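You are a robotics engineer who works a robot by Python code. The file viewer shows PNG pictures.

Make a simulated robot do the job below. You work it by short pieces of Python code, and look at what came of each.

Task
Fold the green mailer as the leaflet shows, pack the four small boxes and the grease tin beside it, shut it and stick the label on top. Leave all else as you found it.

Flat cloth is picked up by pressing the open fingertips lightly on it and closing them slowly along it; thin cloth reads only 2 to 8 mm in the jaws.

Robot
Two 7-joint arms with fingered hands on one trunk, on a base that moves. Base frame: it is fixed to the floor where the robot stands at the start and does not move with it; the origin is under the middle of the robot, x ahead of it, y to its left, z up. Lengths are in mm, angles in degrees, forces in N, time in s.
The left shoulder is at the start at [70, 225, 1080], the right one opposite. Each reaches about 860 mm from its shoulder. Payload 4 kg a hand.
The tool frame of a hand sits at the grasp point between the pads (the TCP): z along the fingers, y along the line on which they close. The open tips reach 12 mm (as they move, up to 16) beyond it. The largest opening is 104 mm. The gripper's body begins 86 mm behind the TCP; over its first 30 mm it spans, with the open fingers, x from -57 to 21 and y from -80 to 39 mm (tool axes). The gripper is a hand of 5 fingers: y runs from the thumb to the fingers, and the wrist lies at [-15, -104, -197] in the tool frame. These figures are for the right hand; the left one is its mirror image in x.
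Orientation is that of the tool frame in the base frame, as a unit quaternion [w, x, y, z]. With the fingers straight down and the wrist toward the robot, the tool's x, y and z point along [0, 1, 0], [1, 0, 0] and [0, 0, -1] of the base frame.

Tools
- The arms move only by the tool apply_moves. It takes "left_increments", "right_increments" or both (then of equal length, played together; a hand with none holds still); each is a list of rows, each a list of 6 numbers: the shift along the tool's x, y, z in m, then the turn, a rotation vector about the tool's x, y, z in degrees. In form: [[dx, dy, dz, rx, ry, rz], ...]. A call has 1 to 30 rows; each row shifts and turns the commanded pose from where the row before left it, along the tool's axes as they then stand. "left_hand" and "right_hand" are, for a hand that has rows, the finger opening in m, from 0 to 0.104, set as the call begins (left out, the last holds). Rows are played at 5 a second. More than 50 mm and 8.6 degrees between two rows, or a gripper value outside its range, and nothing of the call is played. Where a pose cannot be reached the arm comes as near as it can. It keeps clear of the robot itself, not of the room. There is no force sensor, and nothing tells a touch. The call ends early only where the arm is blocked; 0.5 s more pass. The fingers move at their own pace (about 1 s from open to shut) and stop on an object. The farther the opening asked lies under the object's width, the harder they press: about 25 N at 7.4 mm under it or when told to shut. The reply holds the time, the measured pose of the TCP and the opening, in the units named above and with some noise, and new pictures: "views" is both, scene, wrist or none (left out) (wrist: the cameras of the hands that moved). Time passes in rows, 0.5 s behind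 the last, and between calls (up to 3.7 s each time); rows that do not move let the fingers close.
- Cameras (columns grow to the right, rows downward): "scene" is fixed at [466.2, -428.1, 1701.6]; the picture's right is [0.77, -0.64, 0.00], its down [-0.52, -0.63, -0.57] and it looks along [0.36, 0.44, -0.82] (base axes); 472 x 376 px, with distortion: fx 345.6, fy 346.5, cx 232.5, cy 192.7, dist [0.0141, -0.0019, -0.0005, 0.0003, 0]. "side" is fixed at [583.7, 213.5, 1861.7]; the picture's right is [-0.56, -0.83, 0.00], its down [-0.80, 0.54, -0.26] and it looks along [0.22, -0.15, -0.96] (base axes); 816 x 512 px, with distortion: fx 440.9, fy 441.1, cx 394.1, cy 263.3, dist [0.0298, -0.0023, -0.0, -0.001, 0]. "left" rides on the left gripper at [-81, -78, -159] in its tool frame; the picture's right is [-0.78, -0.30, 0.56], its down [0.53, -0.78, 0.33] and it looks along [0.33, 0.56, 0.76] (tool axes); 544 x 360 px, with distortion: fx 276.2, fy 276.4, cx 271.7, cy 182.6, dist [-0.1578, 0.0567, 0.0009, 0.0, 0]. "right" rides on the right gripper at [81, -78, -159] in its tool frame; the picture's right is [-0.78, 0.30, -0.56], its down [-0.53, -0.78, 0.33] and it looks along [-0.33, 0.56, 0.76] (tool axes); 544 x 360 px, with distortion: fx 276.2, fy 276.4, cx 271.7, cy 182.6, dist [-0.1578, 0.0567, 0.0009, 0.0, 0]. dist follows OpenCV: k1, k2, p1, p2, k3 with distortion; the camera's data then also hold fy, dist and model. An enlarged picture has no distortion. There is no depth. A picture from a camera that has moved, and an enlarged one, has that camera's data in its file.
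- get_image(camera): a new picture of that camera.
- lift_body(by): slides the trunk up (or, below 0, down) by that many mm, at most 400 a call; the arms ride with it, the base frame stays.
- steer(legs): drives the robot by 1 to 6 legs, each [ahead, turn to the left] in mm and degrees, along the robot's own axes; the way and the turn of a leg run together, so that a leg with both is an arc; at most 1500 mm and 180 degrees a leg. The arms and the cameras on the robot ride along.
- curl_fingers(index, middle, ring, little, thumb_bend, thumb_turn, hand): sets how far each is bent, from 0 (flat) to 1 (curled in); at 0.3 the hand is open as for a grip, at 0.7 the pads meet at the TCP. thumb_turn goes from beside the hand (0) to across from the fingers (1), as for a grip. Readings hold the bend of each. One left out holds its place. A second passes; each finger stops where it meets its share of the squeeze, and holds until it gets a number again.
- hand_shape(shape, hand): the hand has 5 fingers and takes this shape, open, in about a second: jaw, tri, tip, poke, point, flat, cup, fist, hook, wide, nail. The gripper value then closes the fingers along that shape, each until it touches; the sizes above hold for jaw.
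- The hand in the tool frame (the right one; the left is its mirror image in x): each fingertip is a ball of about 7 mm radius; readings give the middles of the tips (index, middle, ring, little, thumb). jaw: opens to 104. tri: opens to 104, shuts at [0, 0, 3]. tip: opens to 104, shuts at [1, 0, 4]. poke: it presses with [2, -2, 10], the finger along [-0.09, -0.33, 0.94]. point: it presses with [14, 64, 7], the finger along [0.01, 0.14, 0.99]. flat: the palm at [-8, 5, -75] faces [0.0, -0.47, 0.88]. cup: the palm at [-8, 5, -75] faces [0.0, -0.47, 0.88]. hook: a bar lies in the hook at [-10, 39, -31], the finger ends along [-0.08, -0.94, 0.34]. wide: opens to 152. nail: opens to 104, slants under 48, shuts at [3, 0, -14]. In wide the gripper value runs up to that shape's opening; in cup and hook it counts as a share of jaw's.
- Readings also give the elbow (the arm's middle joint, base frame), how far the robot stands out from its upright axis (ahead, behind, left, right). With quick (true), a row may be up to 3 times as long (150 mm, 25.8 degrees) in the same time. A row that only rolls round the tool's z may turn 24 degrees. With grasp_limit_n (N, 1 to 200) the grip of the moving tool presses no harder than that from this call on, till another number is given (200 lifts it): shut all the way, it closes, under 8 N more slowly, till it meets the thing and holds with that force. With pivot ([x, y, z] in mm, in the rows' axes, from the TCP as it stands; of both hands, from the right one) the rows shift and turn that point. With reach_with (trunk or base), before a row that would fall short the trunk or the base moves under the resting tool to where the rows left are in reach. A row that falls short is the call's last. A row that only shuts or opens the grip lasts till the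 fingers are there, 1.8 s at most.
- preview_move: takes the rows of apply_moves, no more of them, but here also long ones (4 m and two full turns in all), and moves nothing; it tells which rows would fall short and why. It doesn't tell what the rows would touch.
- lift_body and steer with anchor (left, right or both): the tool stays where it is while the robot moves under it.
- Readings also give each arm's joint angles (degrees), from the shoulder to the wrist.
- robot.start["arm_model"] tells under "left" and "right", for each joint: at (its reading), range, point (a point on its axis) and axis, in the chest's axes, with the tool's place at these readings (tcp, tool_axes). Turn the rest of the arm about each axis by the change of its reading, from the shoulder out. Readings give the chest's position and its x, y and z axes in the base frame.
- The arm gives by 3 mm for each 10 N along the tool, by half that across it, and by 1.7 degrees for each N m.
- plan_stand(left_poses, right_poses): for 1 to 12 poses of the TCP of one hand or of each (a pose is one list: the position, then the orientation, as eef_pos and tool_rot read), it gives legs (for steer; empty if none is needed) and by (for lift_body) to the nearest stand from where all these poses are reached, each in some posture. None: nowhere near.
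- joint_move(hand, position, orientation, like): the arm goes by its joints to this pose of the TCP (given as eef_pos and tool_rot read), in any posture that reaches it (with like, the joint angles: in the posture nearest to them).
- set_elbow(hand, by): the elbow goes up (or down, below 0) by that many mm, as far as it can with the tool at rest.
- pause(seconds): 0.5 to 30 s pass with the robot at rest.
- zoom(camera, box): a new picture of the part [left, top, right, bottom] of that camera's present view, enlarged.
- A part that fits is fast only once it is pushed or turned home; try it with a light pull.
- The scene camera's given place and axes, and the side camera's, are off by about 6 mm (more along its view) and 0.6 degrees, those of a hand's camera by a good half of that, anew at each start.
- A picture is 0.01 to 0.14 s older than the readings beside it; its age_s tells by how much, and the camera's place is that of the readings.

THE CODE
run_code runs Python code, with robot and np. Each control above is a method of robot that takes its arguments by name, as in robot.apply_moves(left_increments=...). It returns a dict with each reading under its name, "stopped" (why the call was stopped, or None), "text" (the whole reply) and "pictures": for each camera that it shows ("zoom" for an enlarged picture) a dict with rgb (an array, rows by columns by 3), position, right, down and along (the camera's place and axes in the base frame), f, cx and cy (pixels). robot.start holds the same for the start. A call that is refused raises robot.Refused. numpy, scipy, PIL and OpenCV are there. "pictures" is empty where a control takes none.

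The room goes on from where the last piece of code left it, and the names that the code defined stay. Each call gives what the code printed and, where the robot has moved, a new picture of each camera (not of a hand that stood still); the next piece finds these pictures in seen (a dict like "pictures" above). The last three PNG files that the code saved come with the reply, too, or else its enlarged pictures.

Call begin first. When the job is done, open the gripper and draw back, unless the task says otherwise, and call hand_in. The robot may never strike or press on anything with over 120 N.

Request:
begin()

```text
The code runs in /workdir/runs/start0.
time_s: 0.0
left_eef_pos: [473.2, 399.7, 952.5]
left_tool_rot: [0.0, 0.707, 0.707, 0.001]
left_finger_gap: 103.6
left_shape: jaw
left_bend: [0.3, 0.3, 0.3, 0.3, 0.3, 0.97]
left_fingertips: [[-6.1, 58.2, 2.7], [10.7, 58.6, 3.7], [27.9, 60.7, 0.5], [42.2, 57.2, -19.6], [-0.3, -59.0, 1.7]]
left_joint angles: [27.0, 55.4, 9.0, 118.8, 58.3, -103.3, 19.2]
left_elbow: [171.2, 495.2, 921.9]
right_eef_pos: [502.0, -86.9, 1021.9]
right_tool_rot: [-0.001, 0.707, 0.707, 0.0]
right_finger_gap: 103.6
right_shape: jaw
right_bend: [0.3, 0.3, 0.3, 0.3, 0.3, 0.97]
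right_fingertips: [[6.1, 58.4, 3.3], [-11.4, 58.9, 3.4], [-27.5, 59.4, 0.6], [-43.2, 56.8, -19.2], [-0.2, -58.5, 2.2]]
right_joint angles: [83.4, 28.0, -55.1, 115.4, 58.0, -113.4, 68.7]
right_elbow: [367.5, -366.2, 1058.2]
trunk travel left (down, up): [-575.0, 365.0]
robot x, y, heading: [-3.0, 1.5, 0.3]
stands out: [577.0, 270.0, 576.0, 440.0]
chest position: [0.1, -0.4, 1080.0]
chest axes: [[1.0, 0.0, -0.0002], [0.0, 1.0, -0.0001], [0.0002, 0.0001, 1.0]]
at 0 s; pictures: scene, right, left, side
```

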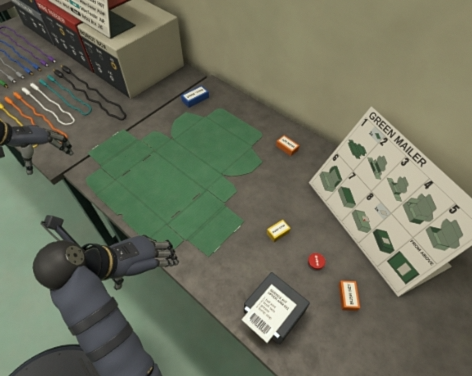

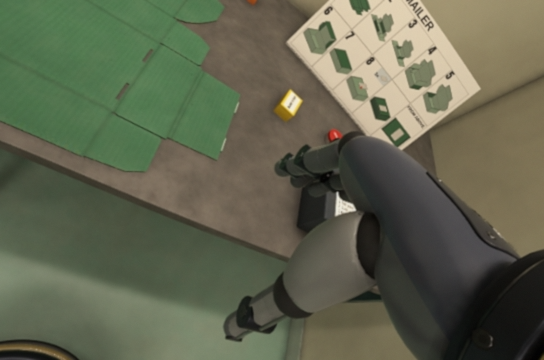

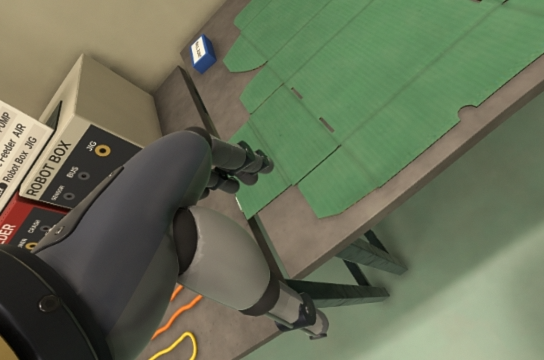

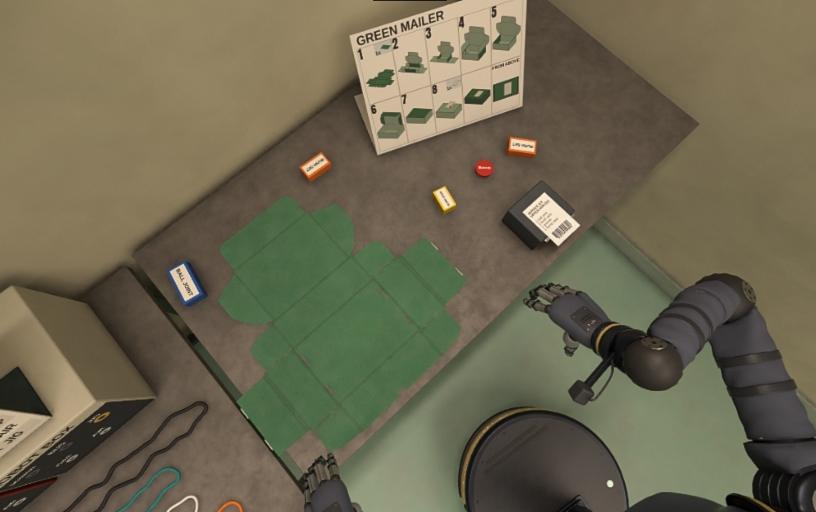

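```python
from PIL import Image
import os, json
print(robot.start.keys())
print(robot.start["arm_model"])
def save(p, name, scale=1):
    im=Image.fromarray(np.asarray(p['rgb']).astype('uint8'))
    if scale!=1: im=im.resize((int(im.width*scale),int(im.height*scale)),Image.LANCZOS)
    im.save(name)
r=robot.zoom(camera='side',box=[340,0,540,160])
print(r['text']); print(r['pictures']['zoom']['rgb'].shape)
save(r['pictures']['zoom'],'a.png')
r=robot.zoom(camera='scene',box=[300,100,472,300])
save(r['pictures']['zoom'],'b.png')
```

```text
dict_keys(['stopped', 'text', 'time_s', 'left_eef_pos', 'left_tool_rot', 'left_finger_gap', 'left_shape', 'left_bend', 'left_fingertips', 'left_joint angles', 'left_elbow', 'right_eef_pos', 'right_tool_rot', 'right_finger_gap', 'right_shape', 'right_bend', 'right_fingertips', 'right_joint angles', 'right_elbow', 'trunk travel left (down, up)', 'robot x, y, heading', 'stands out', 'chest position', 'chest axes', 'pictures', 'arm_model'])
{'left': {'at': [26.97, 55.41, 8.96, 118.83, 58.28, -103.26, 19.17], 'range': [[-66.0, 170.0], [-23.0, 147.0], [-147.0, 147.0], [2.0, 144.0], [-164.0, 164.0], [-115.0, 115.0], [-172.0, 172.0]], 'point': [[69.8, 154.9, 0.1], [69.8, 224.9, 0.1], [95.3, 306.4, -50.0], [171.3, 498.3, -155.6], [242.8, 481.9, -85.9], [368.5, 414.5, 69.4], [401.6, 414.5, 25.4]], 'axis': [[0.0, -1.0, -0.0001], [0.8911, -0.0001, 0.4537], [-0.2576, -0.8233, 0.5058], [0.5077, -0.5607, -0.6541], [-0.596, 0.3196, -0.7366], [-0.2622, -0.9445, -0.1977], [-0.602, 0.0, 0.7985]], 'slides': [False, False, False, False, False, False, False], 'tcp': [473.0, 399.5, -127.9], 'tool_axes': [[0.0, 1.0, 0.0001], [1.0, 0.0, 0.0002], [0.0002, 0.0001, -1.0]]}, 'right': {'at': [83.37, 27.96, -55.12, 115.43, 58.02, -113.35, 68.74], 'range': [[-66.0, 170.0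], [-23.0, 147.0], [-147.0, 147.0], [2.0, 144.0], [-164.0, 164.0], [-115.0, 115.0], [-172.0, 172.0]], 'point': [[69.8, -155.1, 0.1], [69.8, -225.1, 0.1], [156.7, -271.5, -10.0], [368.3, -365.4, -23.1], [390.8, -282.7, 30.8], [396.6, -102.4, 139.8], [429.7, -102.4, 95.9]], 'axis': [[0.0, -1.0, -0.0001], [-0.1153, 0.0001, -0.9933], [0.8774, -0.4688, -0.1019], [-0.1718, -0.5053, 0.8457], [0.0278, 0.8556, 0.5168], [0.7443, -0.3628, 0.5607], [0.6016, -0.0003, -0.7988]], 'slides': [False, False, False, False, False, False, False], 'tcp': [501.0, -87.4, -57.5], 'tool_axes': [[0.0004, 1.0, 0.0], [1.0, -0.0004, -0.0003], [-0.0003, 0.0, -1.0]]}}
3.23 times; it has an f, cx and cy of its own
(510, 816, 3)
at 0 s; pictures: a.png, b.png
```

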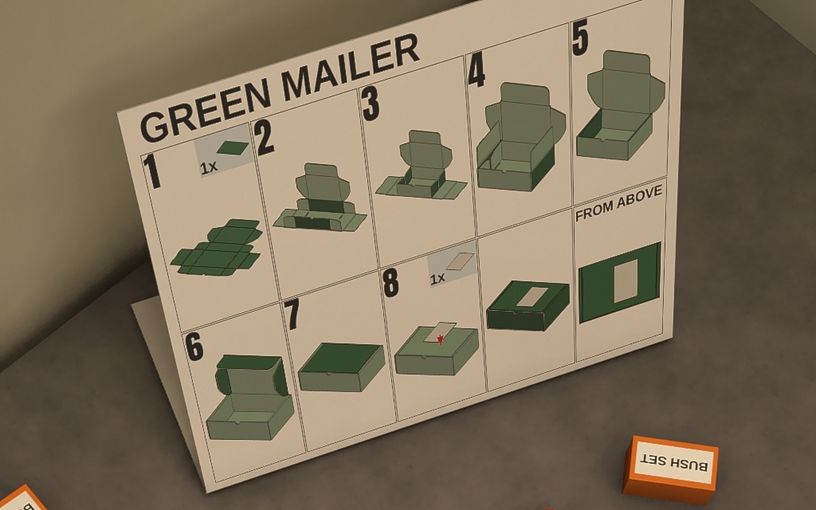

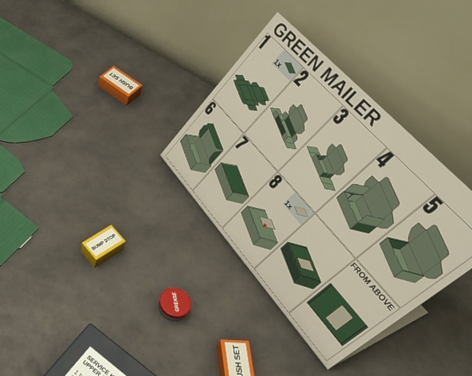

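```python
r=robot.zoom(camera='side',box=[358,30,462,95]); save(r['pictures']['zoom'],'a.png',1.5)
r=robot.zoom(camera='side',box=[440,5,544,70]); save(r['pictures']['zoom'],'b.png',1.5)
r=robot.zoom(camera='side',box=[368,80,472,145]); save(r['pictures']['zoom'],'c.png',1.5)
```

```text
at 0 s; pictures: a.png, b.png, c.png
```

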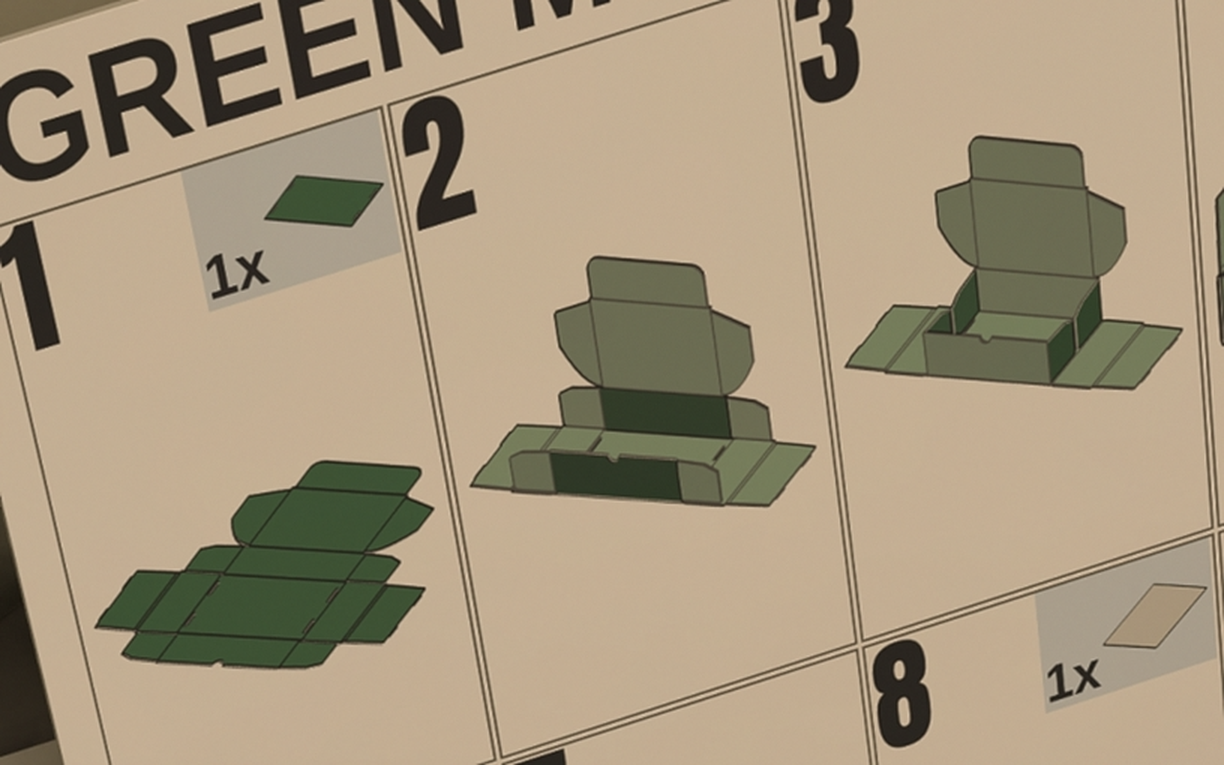

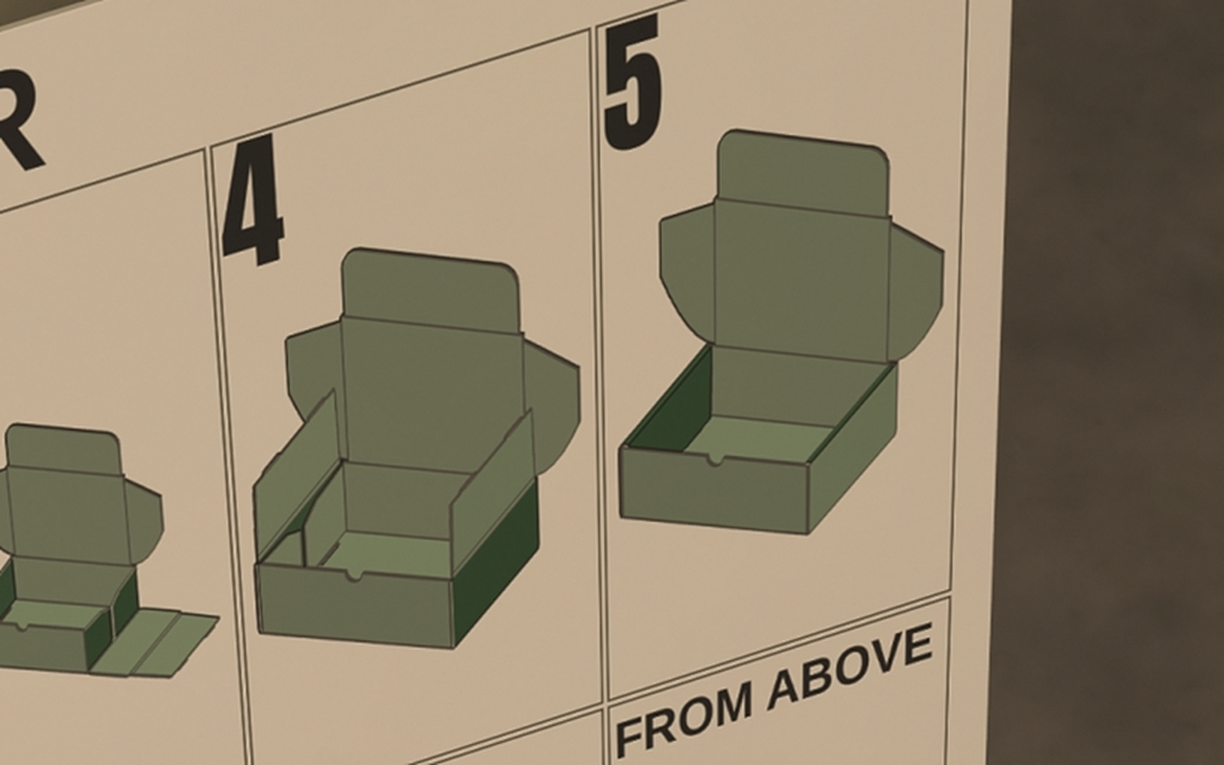

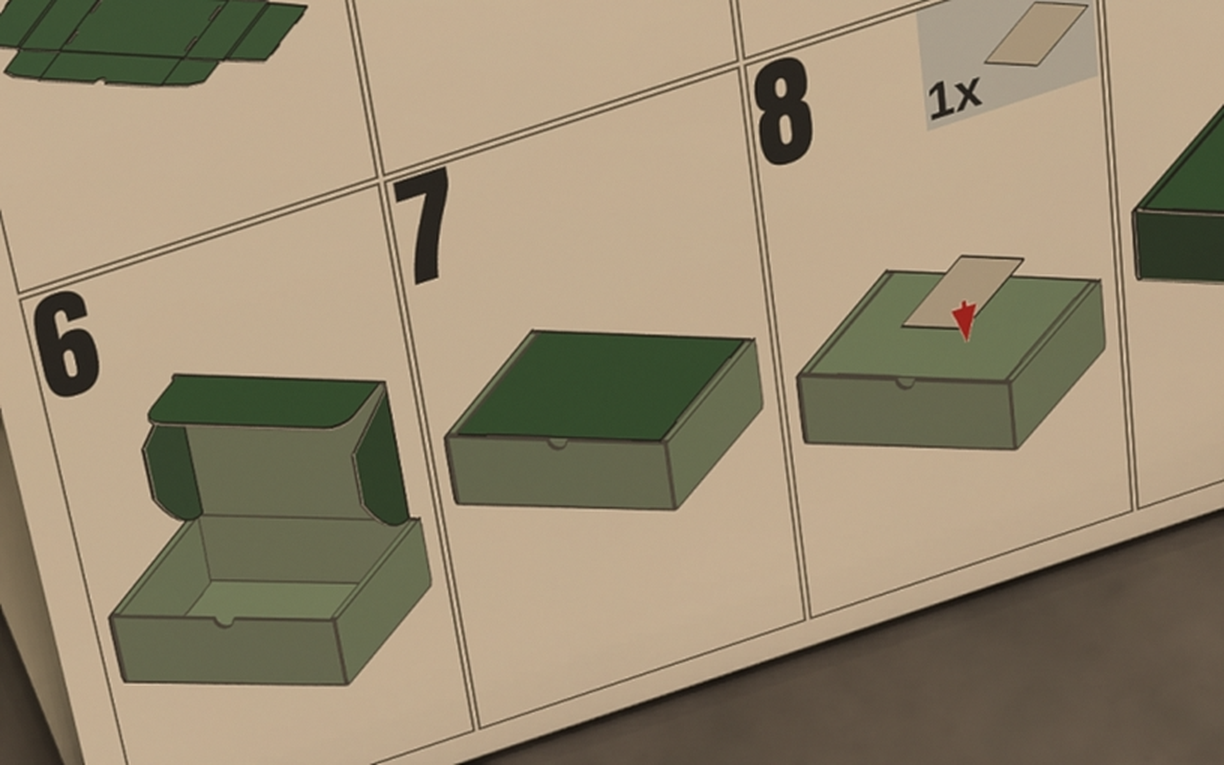

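```python
r=robot.zoom(camera='side',box=[430,60,534,125]); save(r['pictures']['zoom'],'a.png',1.5)
r=robot.zoom(camera='side',box=[190,180,490,470]); save(r['pictures']['zoom'],'b.png',1.7); zb=r['pictures']['zoom']; print({k:v for k,v in zb.items() if k!='rgb'})
r=robot.zoom(camera='side',box=[480,160,610,260]); save(r['pictures']['zoom'],'c.png',1.2)
```

```text
{'position': array([ 583.7,  213.5, 1861.7]), 'right': array([-0.5581, -0.8298,  0.    ]), 'down': array([-0.8007,  0.5385, -0.2627]), 'along': array([ 0.218 , -0.1466, -0.9649]), 'f': 780.1, 'cx': 502.2, 'cy': 146.9, 'age_s': 0.062}
at 0 s; pictures: a.png, b.png, c.png
```

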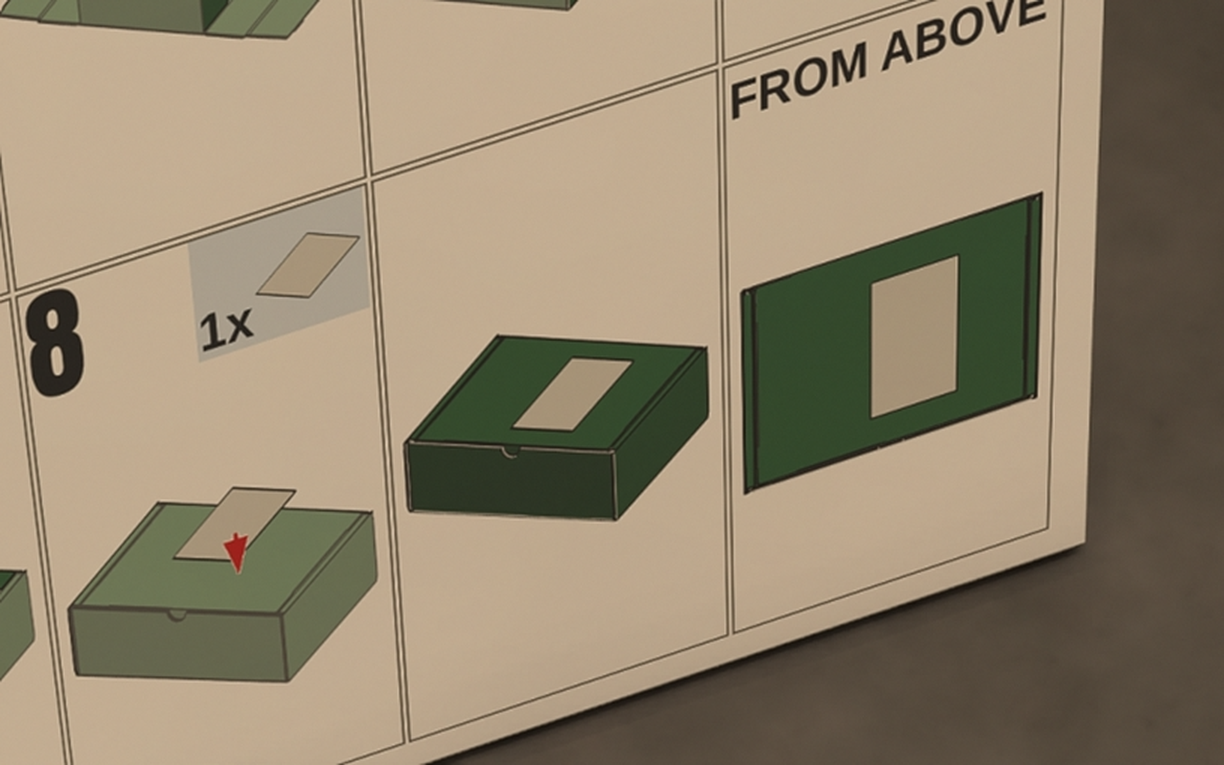

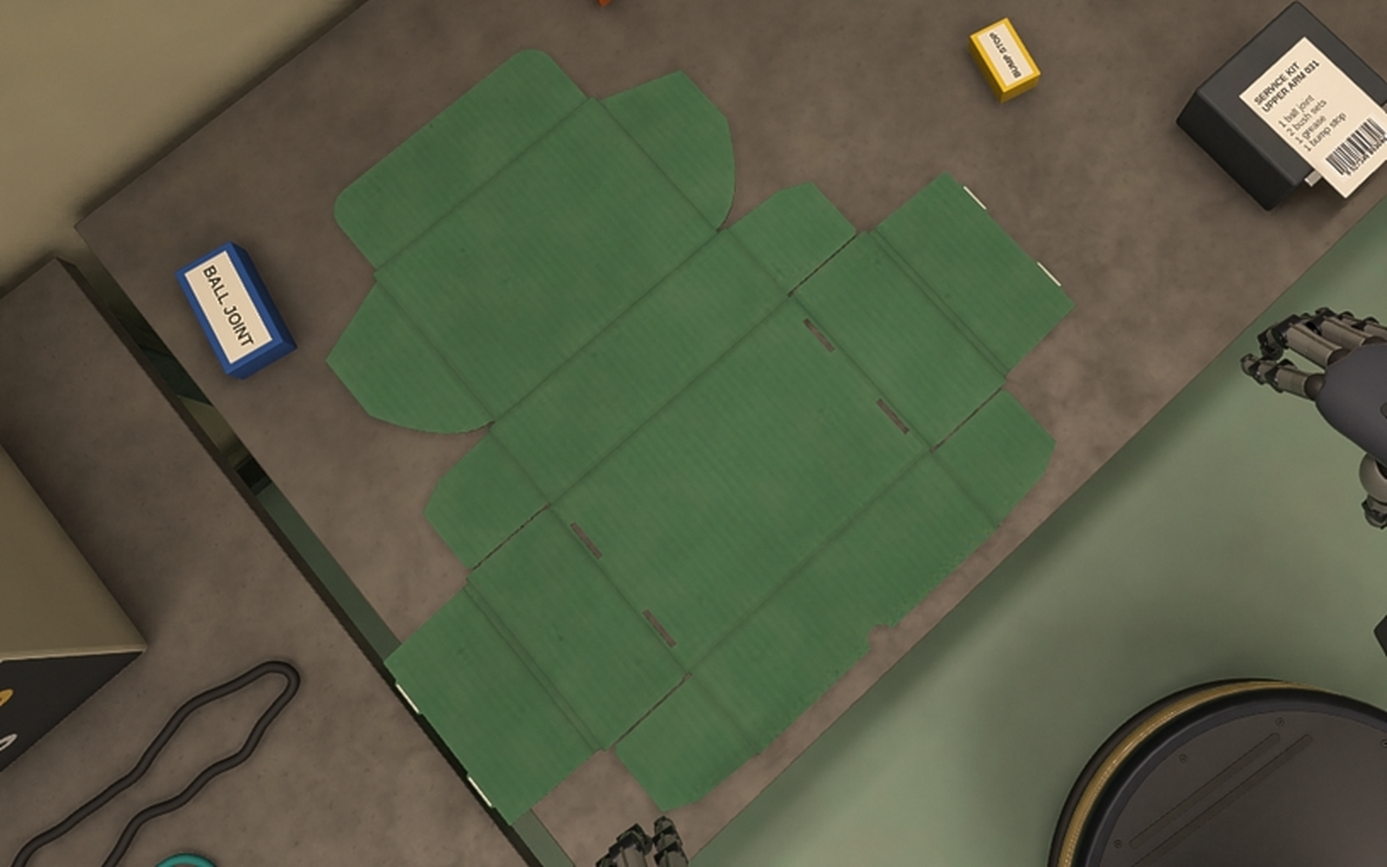

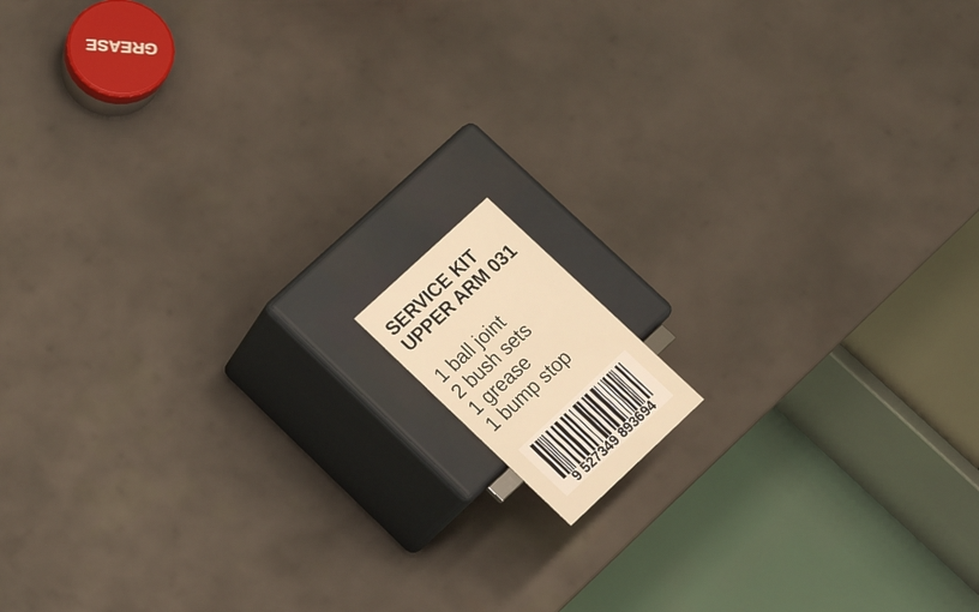

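```python
import cv2
from scipy.spatial.transform import Rotation as Rot
DIST={'scene':([345.6,346.5,232.5,192.7],[0.0141,-0.0019,-0.0005,0.0003,0]),
'side':([440.9,441.1,394.1,263.3],[0.0298,-0.0023,0,-0.001,0]),
'left':([276.2,276.4,271.7,182.6],[-0.1578,0.0567,0.0009,0,0]),
'right':([276.2,276.4,271.7,182.6],[-0.1578,0.0567,0.0009,0,0])}
def camR(p): return np.array([p['right'],p['down'],p['along']],float).T
def ray(p,u,v):
    if 'dist' in p and p['dist'] is not None:
        K=np.array([[p['f'],0,p['cx']],[0,p.get('fy',p['f']),p['cy']],[0,0,1.]])
        x,y=cv2.undistortPoints(np.array([[[u,v]]],float),K,np.array(p['dist'],float))[0,0]
    else:
        x=(u-p['cx'])/p['f'];y=(v-p['cy'])/p['f']
    d=camR(p)@np.array([x,y,1.]); return np.array(p['position'],float),d/np.linalg.norm(d)
def onz(p,u,v,z):
    o,d=ray(p,u,v); return o+d*(z-o[2])/d[2]
def proj(p,X):
    X=np.atleast_2d(np.array(X,float)); c=(X-np.array(p['position']))@camR(p)
    if 'dist' in p and p['dist'] is not None:
        K=np.array([[p['f'],0,p['cx']],[0,p.get('fy',p['f']),p['cy']],[0,0,1.]])
        return cv2.projectPoints(c,np.zeros(3),np.zeros(3),K,np.array(p['dist'],float))[0][:,0]
    return np.stack([p['f']*c[:,0]/c[:,2]+p['cx'],p['f']*c[:,1]/c[:,2]+p['cy']],1)
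def tri(obs):
    A=np.zeros((3,3));b=np.zeros(3);rs=[]
    for p,u,v in obs:
        o,d=ray(p,u,v);M=np.eye(3)-np.outer(d,d);A+=M;b+=M@o;rs.append((o,M))
    X=np.linalg.solve(A,b); return X,[float(np.linalg.norm(M@(X-o))) for o,M in rs]
np.set_printoptions(precision=1,suppress=True)
S=robot.start['pictures']
for k in S: print(k,{a:b for a,b in S[k].items() if a!='rgb'})
zs=robot.zoom(camera='scene',box=[80,95,280,265])['pictures']['zoom']; save(zs,'a.png',3)
zl=robot.zoom(camera='left',box=[180,0,544,240])['pictures']['zoom']; save(zl,'b.png',2.5)
zr=robot.zoom(camera='right',box=[0,0,300,200])['pictures']['zoom']; save(zr,'c.png',2.5)
```

```text
scene {'position': array([ 466.2, -428.1, 1701.6]), 'right': array([ 0.8, -0.6,  0. ]), 'down': array([-0.5, -0.6, -0.6]), 'along': array([ 0.4,  0.4, -0.8]), 'f': 345.6, 'cx': 232.5, 'cy': 192.7, 'fy': 346.5, 'dist': array([ 0., -0., -0.,  0.,  0.]), 'model': 'radial', 'age_s': 0.098}
right {'position': array([ 424.2,   -4.8, 1181.2]), 'right': array([ 0.3, -0.8,  0.6]), 'down': array([-0.8, -0.5, -0.3]), 'along': array([ 0.6, -0.3, -0.8]), 'f': 276.2, 'cx': 271.7, 'cy': 182.6, 'fy': 276.4, 'dist': array([-0.2,  0.1,  0. ,  0. ,  0. ]), 'model': 'radial', 'age_s': 0.033}
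left {'position': array([ 393.7,  317.8, 1108.7]), 'right': array([-0.3, -0.8, -0.6]), 'down': array([-0.8,  0.5, -0.3]), 'along': array([ 0.6,  0.3, -0.8]), 'f': 276.2, 'cx': 271.7, 'cy': 182.6, 'fy': 276.4, 'dist': array([-0.2,  0.1,  0. ,  0. ,  0. ]), 'model': 'radial', 'age_s': 0.049}
side {'position': array([ 583.7,  213.5, 1861.7]), 'right': array([-0.6, -0.8,  0. ]), 'down': array([-0.8,  0.5, -0.3]), 'along': array([ 0.2, -0.1, -1. ]), 'f': 440.9, 'cx': 394.1, 'cy': 263.3, 'fy': 441.1, 'dist': array([ 0., -0., -0., -0.,  0.]), 'model': 'radial', 'age_s': 0.062}
at 0 s; pictures: a.png, b.png, c.png
```

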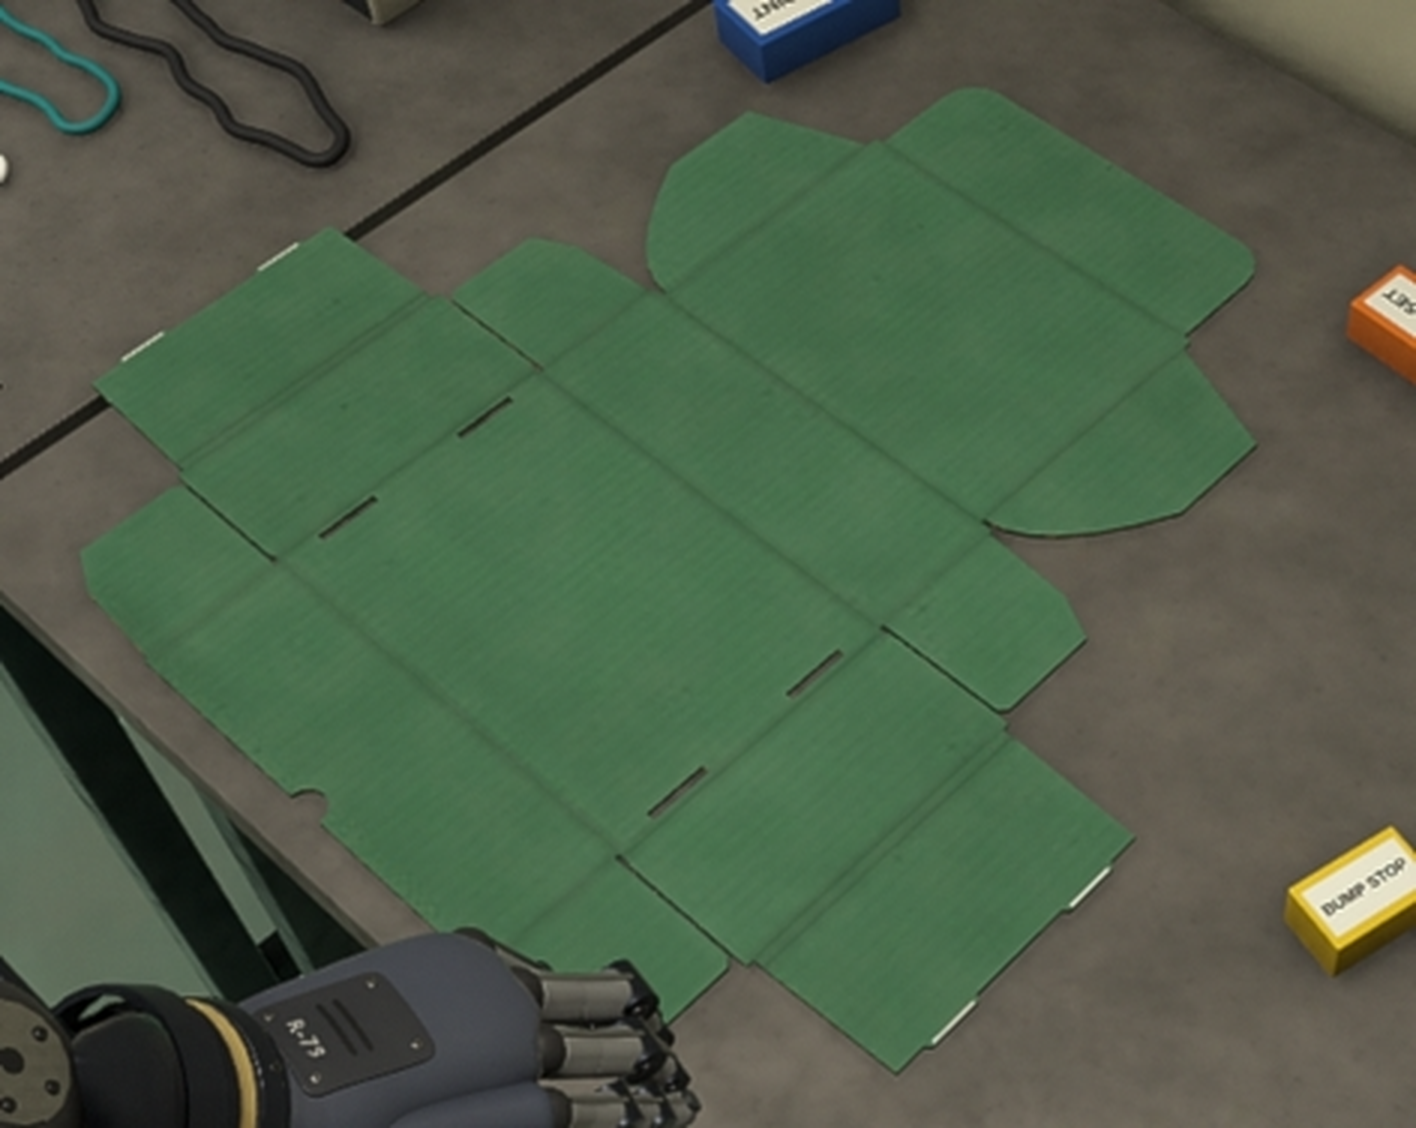

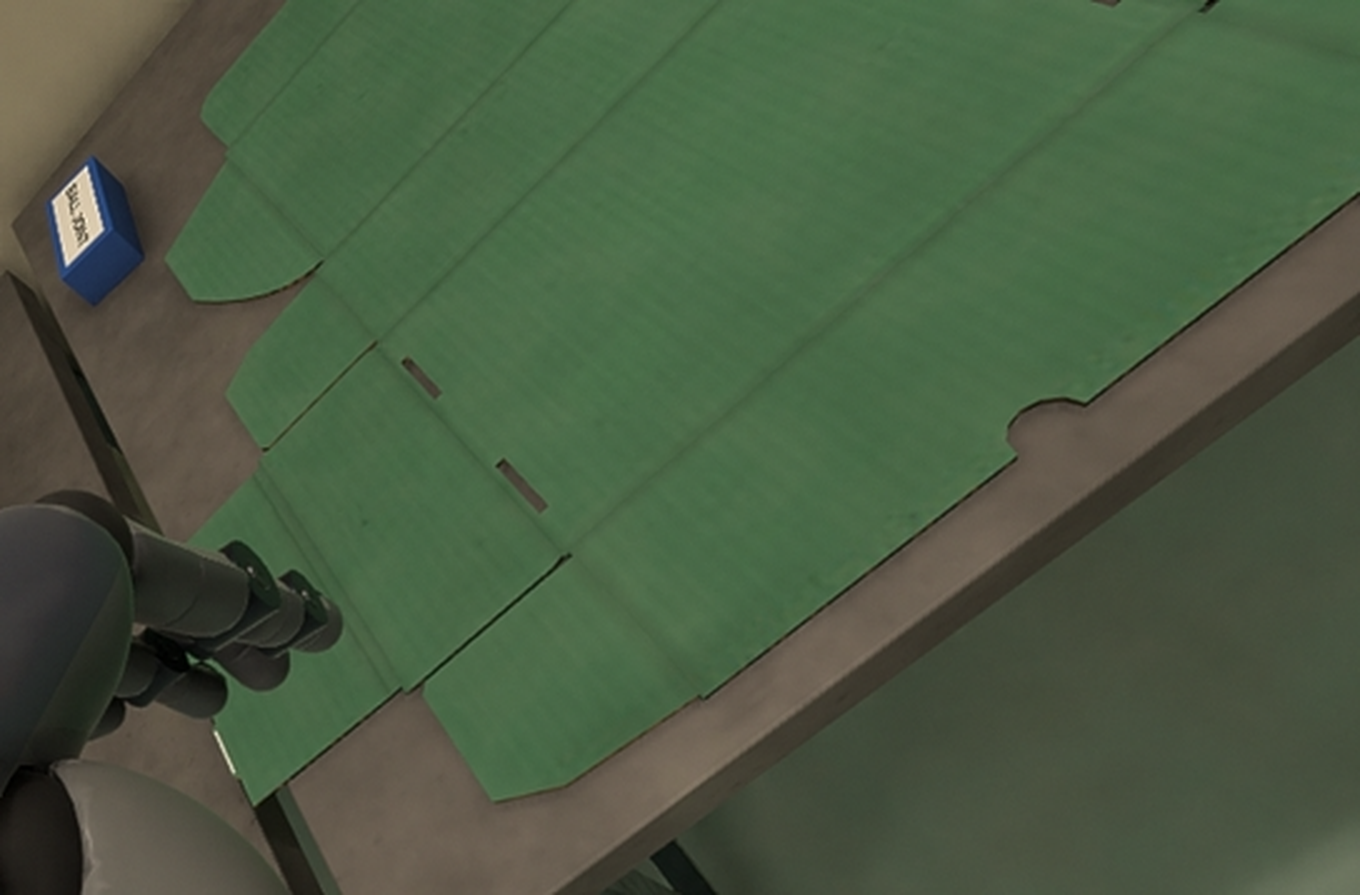

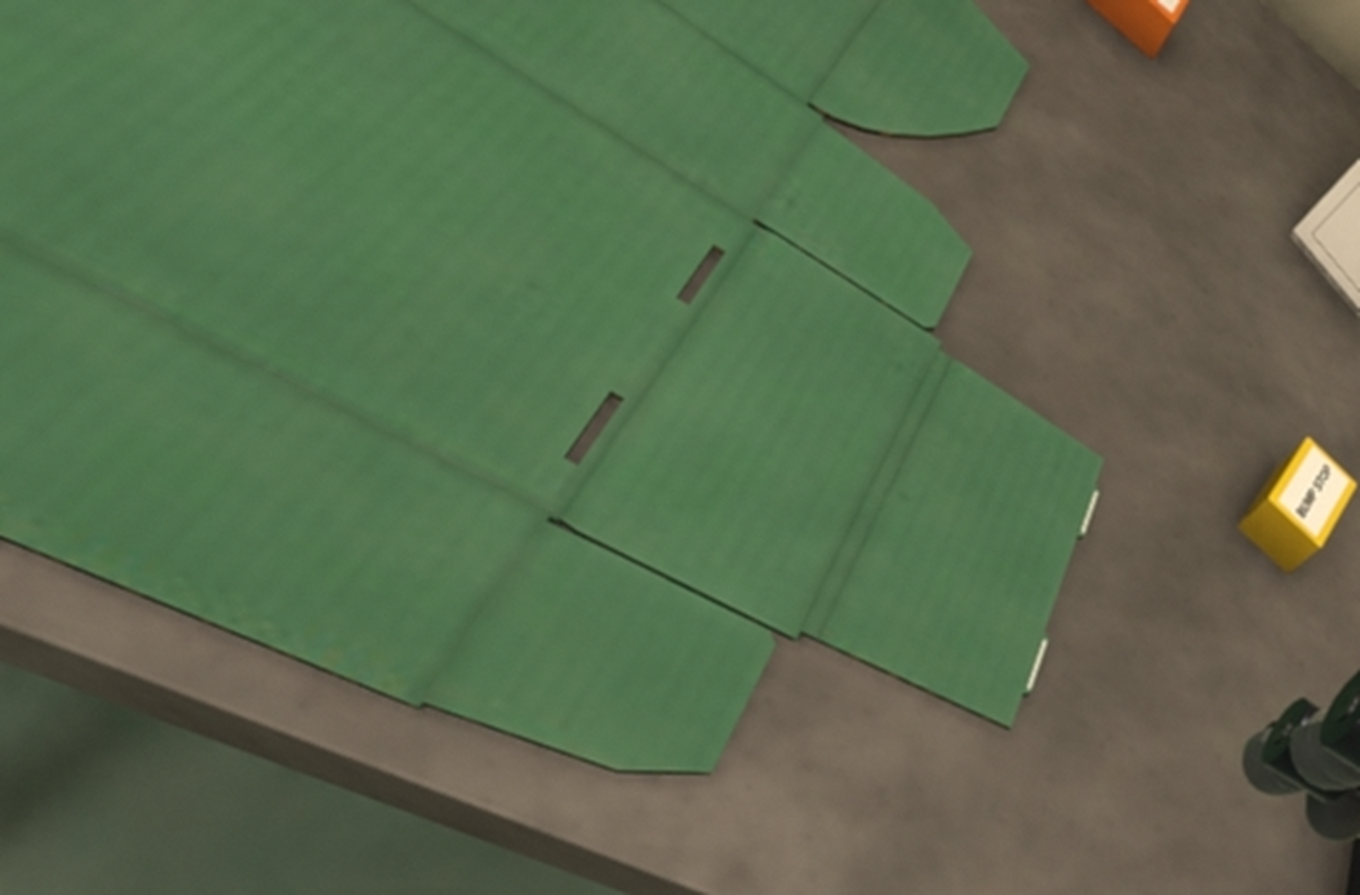

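```python
def sc(u,v,s): return ((u+.5)/s-.5,(v+.5)/s-.5)
cams={'side':(zb,1.7),'scene':(zs,3),'left':(zl,2.5),'right':(zr,2.5)}
PT={'FL':dict(side=(686,677),scene=(276,560),left=(568,555)),
'FR':dict(side=(933,451),scene=(618,856),right=(552,519),left=(1203,10)),
'BL':dict(side=(549,505),scene=(542,369),left=(376,343)),
'BR':dict(side=(790,295),scene=(883,627),right=(755,221)),
'HL':dict(side=(493,423),scene=(665,292),left=(321,263)),
'HR':dict(side=(720,229),scene=(986,522),right=(809,104)),
'Rfar':dict(side=(946,171),scene=(1134,837),right=(1102,459)),
'Rnear':dict(side=(1074,305),scene=(897,1073),right=(1010,727)),
'Lfar':dict(side=(385,661),scene=(331,227)),
'Lnear':dict(side=(511,824),scene=(94,384),left=(255,805)),
'earFL':dict(side=(665,811),scene=(81,552),left=(496,800)),
'dustL':dict(side=(326,360),scene=(749,112),left=(165,259)),
'dustR':dict(side=(682,70),scene=(1256,444),right=(1029,65))}
for n,d in PT.items():
    X,e=tri([(cams[c][0],*sc(*uv,cams[c][1])) for c,uv in d.items()])
    print(n,X,np.array(e))
```

```text
FL [610.2 344.8 792.1] [5.9 6.3 3.1]
FR [642.7  93.5 804.4] [7.8 5.3 8.  5.3]
BL [779.6 366.8 796.6] [6.1 8.4 2.8]
BR [814.7 121.  800.7] [7.1 8.1 7. ]
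HL [859.8 370.9 798.5] [6.4 9.  3.2]
HR [892.8 139.3 802.3] [8.3 9.  8. ]
Rfar [831.8 -46.5 800.9] [6.6 7.3 4.9]
Rnear [679.7 -69.4 795.5] [5.7 5.8 3.2]
Lfar [749.  538.2 782.6] [7.3 7.3]
Lnear [594.2 514.7 787.6] [5.5 7.2 3.8]
earFL [537.8 413.2 787.7] [4.9 5.5 0.7]
dustL [977.4 457.9 799.6] [ 8.2 11.3  3.8]
dustR [1030.    89.7  804. ] [8.1 9.7 6.5]
at 0 s; pictures: none, as the robot has not moved
```

```python
from scipy.optimize import least_squares
def corr(p,c):
    q=dict(p); R=camR(p); R2=R@Rot.from_rotvec(np.radians(c[3:6])).as_matrix()
    q['position']=np.array(p['position'],float)+R@c[:3]; q['right'],q['down'],q['along']=R2.T; return q
names=list(PT); cn=['side','scene','left','right']
def res(x):
    C={c:x[6*i:6*i+6] for i,c in enumerate(cn)}; z=x[24]; P=x[25:].reshape(-1,2); r=[]
    for n,xy in zip(names,P):
        for c,uv in PT[n].items():
            r+=list((proj(corr(cams[c][0],C[c]),[*xy,z])[0]-sc(*uv,cams[c][1]))/0.7)
    for c in cn:
        s=1 if c in('side','scene') else .6
        r+=list(C[c]/(s*np.array([4,4,7,.4,.4,.4])))
    return np.array(r)
x0=np.r_[np.zeros(24),797,np.array([onz(zb,*sc(*PT[n]['side'],1.7),797)[:2] for n in names]).ravel()]
o=least_squares(res,x0); x=o.x
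print(np.sqrt(np.mean(o.fun**2)), 'z',x[24], np.sqrt(np.linalg.inv(o.jac.T@o.jac)[24,24]))
CAL={c:x[6*i:6*i+6] for i,c in enumerate(cn)}
for c in cn: print(c,np.round(CAL[c],2).tolist())
for n,xy in zip(names,x[25:].reshape(-1,2)): print(n,xy)
ZT=x[24]
sd=corr(S['side'],CAL['side'])
for n,uv in dict(tFL=(305,478),tFR=(697,123),tF1=(600,217),tBL=(133,256),tB=(330,110),n1=(126,265),n2=(300,495),ball=(186,283),bush1=(316,166),bump=(444,199),tin=(484,168),bush2=(521,147),leaf1=(378,153),leaf2=(522,106)).items(): print(n,onz(sd,*uv,ZT))
```

```text
0.48304457693892666 z 811.1868991769393 3.8126373767176487
side [1.83, 2.73, 4.47, -0.52, 0.24, -0.35]
scene [-1.06, -0.38, -5.42, 0.36, -0.22, 0.21]
left [-2.12, -0.48, 1.92, -0.01, 0.09, -0.09]
right [0.86, 0.95, 3.47, -0.14, 0.11, -0.1]
FL [600.5 342.9]
FR [637.2  95.1]
BL [767.5 365.9]
BR [804.1 119.7]
HL [847.2 370.5]
HR [881.8 138.5]
Rfar [820.8 -44.7]
Rnear [669.7 -67.2]
Lfar [735.4 527.1]
Lnear [584.  505.2]
earFL [529.5 407.6]
dustL [963.6 456.1]
dustR [1018.    89.6]
tFL [514.5 480.7 811.2]
tFR [ 682.6 -824.6  811.2]
tF1 [ 620.5 -442.2  811.2]
tBL [1172.   573.4  811.2]
tB [1255.3  -36.5  811.2]
n1 [1160.5  596.8  811.2]
n2 [492.1 506.1 811.2]
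ball [1041.9  498.7  811.2]
bush1 [1135.5   80.   811.2]
bump [ 877.3 -144.   811.2]
tin [ 890.4 -280.4  811.2]
bush2 [ 885.1 -397.1  811.2]
leaf1 [1078.3  -74.4  811.2]
leaf2 [ 980.5 -474.   811.2]
at 0 s; pictures: none, as the robot has not moved
```

```python
def q2R(q): return Rot.from_quat([q[1],q[2],q[3],q[0]]).as_matrix()
def R2q(R):
    q=Rot.from_matrix(R).as_quat(); return [float(q[3]),float(q[0]),float(q[1]),float(q[2])]
def rv(v): return Rot.from_rotvec(np.radians(np.array(v,float))).as_matrix()
def Rx(a): return rv([a,0,0])
def Ry(a): return rv([0,a,0])
def Rz(a): return rv([0,0,a])
AM=robot.start['arm_model']
def fk(h,q,full=False):
    m=AM[h]; R=np.eye(3); t=np.zeros(3); pts=[];axs=[]
    for i in range(7):
        p=np.array(m['point'][i]); a=np.array(m['axis'][i]); a=a/np.linalg.norm(a)
        pts.append(R@p+t); axs.append(R@a)
        Ri=rv(a*(q[i]-m['at'][i])); t=t+R@(p-Ri@p); R=R@Ri
    P=R@np.array(m['tcp'])+t; RR=R@np.array(m['tool_axes']).T
    return (P,RR,np.array(pts),np.array(axs)) if full else (P,RR)
L=[]
for i in range(8):
    r=robot.pause(seconds=0.5); L.append(np.r_[r['left_eef_pos'],r['right_eef_pos'],r['chest position']])
print(np.array(L)); print(np.std(L,0)); print(r['left_tool_rot'],r['right_tool_rot'])
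for sh in ['nail','point','poke','flat','hook','tip','fist','cup','wide','jaw']:
    r=robot.hand_shape(shape=sh,hand='right'); print(sh,r['right_bend'],r['right_fingertips'],r['right_finger_gap'])
```

```text
[[ 473.2  399.7  952.6  502.   -86.9 1021.9    0.1   -0.4 1080. ]
 [ 473.2  399.7  952.6  501.9  -86.9 1022.     0.1   -0.4 1080. ]
 [ 473.2  399.7  952.6  501.9  -86.9 1021.9    0.1   -0.4 1080. ]
 [ 473.2  399.7  952.6  501.9  -87.  1021.9    0.1   -0.4 1080. ]
 [ 473.2  399.7  952.6  501.9  -87.  1021.9    0.1   -0.4 1080. ]
 [ 473.2  399.7  952.6  501.9  -86.9 1021.9    0.1   -0.4 1080. ]
 [ 473.2  399.7  952.6  501.9  -86.9 1021.9    0.1   -0.4 1080. ]
 [ 473.2  399.7  952.6  501.9  -86.9 1021.9    0.1   -0.4 1080. ]]
[0. 0. 0. 0. 0. 0. 0. 0. 0.]
[0.0, 0.707, 0.707, 0.001] [-0.001, 0.707, 0.707, 0.0]
nail [0.31, 0.91, 0.92, 0.92, 0.3, 0.97] [[-0.9, 57.5, 2.1], [-9.3, -3.0, -42.7], [-25.2, -7.9, -51.1], [-37.2, -7.7, -56.5], [-0.2, -58.5, 2.2]] 97.6
point [0.26, 0.96, 0.98, 0.96, 0.98, 0.59] [[13.9, 66.9, -2.2], [-9.7, -8.2, -51.9], [-25.1, -10.2, -58.3], [-38.4, -9.5, -61.3], [18.9, 34.1, -27.9]] 0.3
poke [0.66, 0.9, 0.93, 0.92, 1.0, 0.95] [[0.8, 7.3, 5.2], [-8.5, -4.3, -41.8], [-24.9, -7.1, -52.1], [-39.3, -8.3, -54.3], [10.3, 0.9, -38.9]] 0.3
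flat [0.01, 0.05, 0.08, 0.11, 0.75, 0.21] [[10.6, 95.4, -22.1], [-10.2, 100.4, -12.3], [-31.0, 88.5, -15.9], [-52.6, 69.8, -29.7], [44.3, 53.5, -47.3]] 0.3
hook [0.59, 0.5, 0.54, 0.63, 0.75, 0.11] [[7.9, 33.9, -15.0], [-11.1, 39.0, -8.3], [-28.1, 34.2, -12.7], [-48.6, 25.1, -28.3], [49.0, 49.0, -42.4]] 40.1
tip [0.31, 0.9, 0.92, 0.92, 0.33, 0.92] [[0.5, 57.3, 3.2], [-10.2, -3.4, -43.1], [-25.8, -5.5, -50.7], [-36.7, -6.8, -55.2], [8.1, -53.0, 4.3]] 93.9
fist [0.95, 0.98, 0.97, 0.96, 0.0, 0.37] [[6.1, -2.0, -52.0], [-9.8, -6.2, -55.4], [-25.2, -9.4, -59.2], [-37.8, -10.1, -61.2], [30.6, 30.0, -20.1]] 0.1
cup [0.0, 0.0, 0.02, 0.11, 0.77, 0.25] [[19.3, 94.8, -23.1], [-8.7, 106.0, -19.4], [-36.6, 95.2, -21.0], [-61.5, 68.4, -29.0], [55.2, 39.7, -35.0]] 50.0
wide [0.13, 0.14, 0.12, 0.0, 0.0, 0.84] [[6.5, 83.8, -14.9], [-10.6, 84.6, -13.9], [-27.6, 84.2, -16.8], [-49.1, 77.8, -37.4], [5.0, -78.5, -9.2]] 127.6
jaw [0.29, 0.29, 0.29, 0.26, 0.26, 0.97] [[6.6, 59.8, 2.2], [-11.5, 61.0, 3.0], [-27.9, 62.5, 0.1], [-43.9, 59.8, -21.0], [1.8, -61.2, 0.9]] 104.1
at 15 s; pictures: scene, side
```

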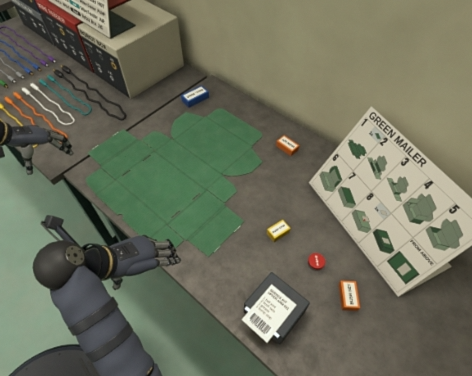

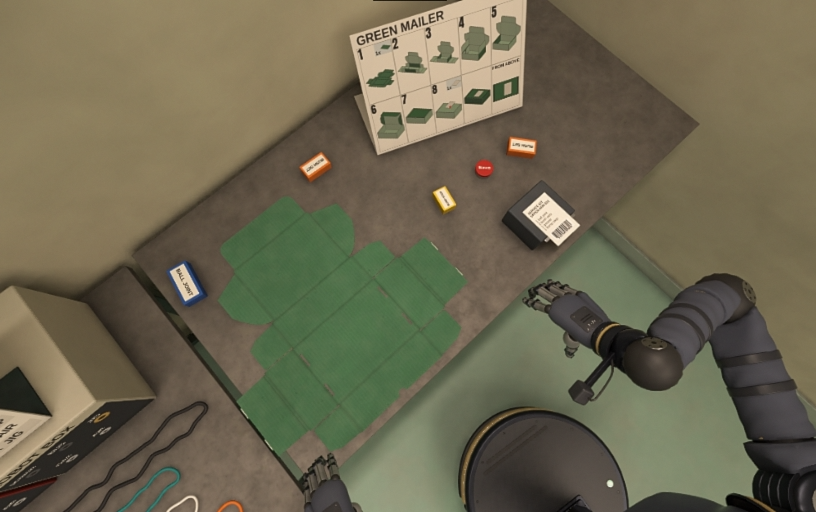

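```python
ST={}; CMD={}
def upd(r):
    for k,v in r.items():
        if k not in('pictures','text'): ST[k]=v
    return r
def pose(h): return np.array(ST[h+'_eef_pos'],float),q2R(ST[h+'_tool_rot'])
def sync(*hs):
    for h in (hs or ('left','right')): CMD[h]=pose(h)
def tips(h):
    p,R=pose(h); return p+np.array(ST[h+'_fingertips'])@R.T
def rdiff(A,B): return np.degrees(Rot.from_matrix(A.T@B).as_rotvec())
def interp(a,b,t): return a[0]+(b[0]-a[0])*t, a[1]@rv(rdiff(a[1],b[1])*t)
def mkrows(paths,step,astep):
    # paths: dict hand-> list of poses (equal length)
    cur={h:CMD[h] for h in paths}; rows={h:[] for h in paths}; ps={h:[] for h in paths}
    n=max(len(v) for v in paths.values())
    for i in range(n):
        tg={h:paths[h][min(i,len(paths[h])-1)] for h in paths}
        tg={h:(np.array(t[0],float),t[1]) for h,t in tg.items()}
        m=max([1]+[int(np.ceil(max(np.linalg.norm(tg[h][0]-cur[h][0])/step,np.linalg.norm(rdiff(cur[h][1],tg[h][1]))/astep)-1e-6)) for h in paths])
        for h in paths:
            prev=cur[h]
            for k in range(1,m+1):
                nx=interp(cur[h],tg[h],k/m)
                rows[h].append([float(v) for v in np.r_[prev[1].T@(nx[0]-prev[0])/1000,rdiff(prev[1],nx[1])]]); ps[h].append(nx); prev=nx
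            cur[h]=tg[h]
    return rows,ps
def go(left=None,right=None,step=25,astep=6,lg=None,rg=None,lim=None,quiet=False,hold=0,**kw):
    paths={}
    for h,v in(('left',left),('right',right)):
        if v is not None: paths[h]=v if isinstance(v,list) else [v]
    if lg is not None and 'left' not in paths: paths['left']=[CMD['left']]
    if rg is not None and 'right' not in paths: paths['right']=[CMD['right']]
    rows,ps=mkrows(paths,step,astep)
    for h in rows:
        rows[h]+=[[0.]*6]*hold; ps[h]+=[ps[h][-1]]*hold
    n=len(next(iter(rows.values()))); ok=True
    for s in range(0,n,30):
        a={h+'_increments':rows[h][s:s+30] for h in rows}
        if s==0:
            if lg is not None: a['left_hand']=lg/1000
            if rg is not None: a['right_hand']=rg/1000
            if lim is not None: a['grasp_limit_n']=lim
        r=upd(robot.apply_moves(**a,**kw))
        for h in rows: CMD[h]=ps[h][min(s+29,n-1)]
        if r['stopped']:
            print('STOPPED',r['stopped']); print(r['text'].split('\n')[0]); ok=False; sync(*rows); break
    if not quiet:
        for h in rows:
            p,R=pose(h); print(h,'pos',p,'err',p-CMD[h][0],'rot',rdiff(CMD[h][1],R),'q',np.round(ST[h+'_joint angles']).astype(int).tolist(),'gap',ST[h+'_finger_gap'])
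    global LAST; LAST=r
    return ok
RD=np.array([[0,1,0],[1,0,0],[0,0,-1.]]).T
upd(robot.pause(seconds=.5)); sync()
upd(robot.lift_body(by=100)); sync(); print(CMD)
go(left=([440,280,1030],RD),right=([440,-280,1030],RD))
r=upd(robot.steer(legs=[[0,45]])); print(r['text'])
```

```text
{'left': (array([ 474.1,  399.6, 1050.6]), array([[-0.,  1.,  0.],
       [ 1., -0.,  0.],
       [ 0.,  0., -1.]])), 'right': (array([ 502.1,  -87.5, 1122.5]), array([[ 0.,  1., -0.],
       [ 1.,  0.,  0.],
       [ 0., -0., -1.]]))}
left pos [ 439.   278.1 1030.9] err [-1.  -1.9  0.9] rot [-0.1  0.1 -0. ] q [38, 60, -17, 136, 58, -101, 48] gap 103.6
right pos [ 439.  -281.1 1029.5] err [-1.  -1.1 -0.5] rot [0.1 0.1 0. ] q [71, 77, -59, 136, 65, -82, 57] gap 103.6
time_s: 22.8
left_eef_pos: [118.0, 506.4, 1032.8]
left_tool_rot: [0.0, 0.385, 0.923, 0.0]
left_finger_gap: 103.6
left_shape: jaw
left_bend: [0.3, 0.3, 0.3, 0.3, 0.3, 0.97]
left_fingertips: [[-6.1, 58.2, 2.7], [10.7, 58.6, 3.7], [27.9, 60.7, 0.5], [42.2, 57.2, -19.6], [-0.3, -59.0, 1.7]]
left_joint angles: [37.6, 59.9, -17.0, 136.0, 57.9, -101.0, 47.5]
left_elbow: [-220.4, 496.3, 1059.5]
right_eef_pos: [509.7, 107.9, 1031.6]
right_tool_rot: [0.001, 0.385, 0.923, -0.001]
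right_finger_gap: 103.6
right_shape: jaw
right_bend: [0.3, 0.3, 0.3, 0.3, 0.28, 0.97]
right_fingertips: [[6.0, 58.7, 2.6], [-11.6, 58.8, 4.1], [-28.0, 59.7, 0.1], [-43.5, 56.4, -19.5], [0.2, -59.6, 1.1]]
right_joint angles: [71.1, 77.3, -58.7, 136.1, 65.3, -81.7, 57.3]
right_elbow: [494.3, -272.9, 1163.8]
trunk travel left (down, up): [-677.0, 263.0]
robot x, y, heading: [-0.1, -1.3, 44.8]
stands out: [515.0, 270.0, 587.0, 615.0]
chest position: [-0.4, -0.4, 1181.7]
chest axes: [[0.7105, 0.7037, 0.0001], [-0.7037, 0.7105, 0.0005], [0.0002, -0.0004, 1.0]]
at 23 s; pictures: scene, right, left, side
```

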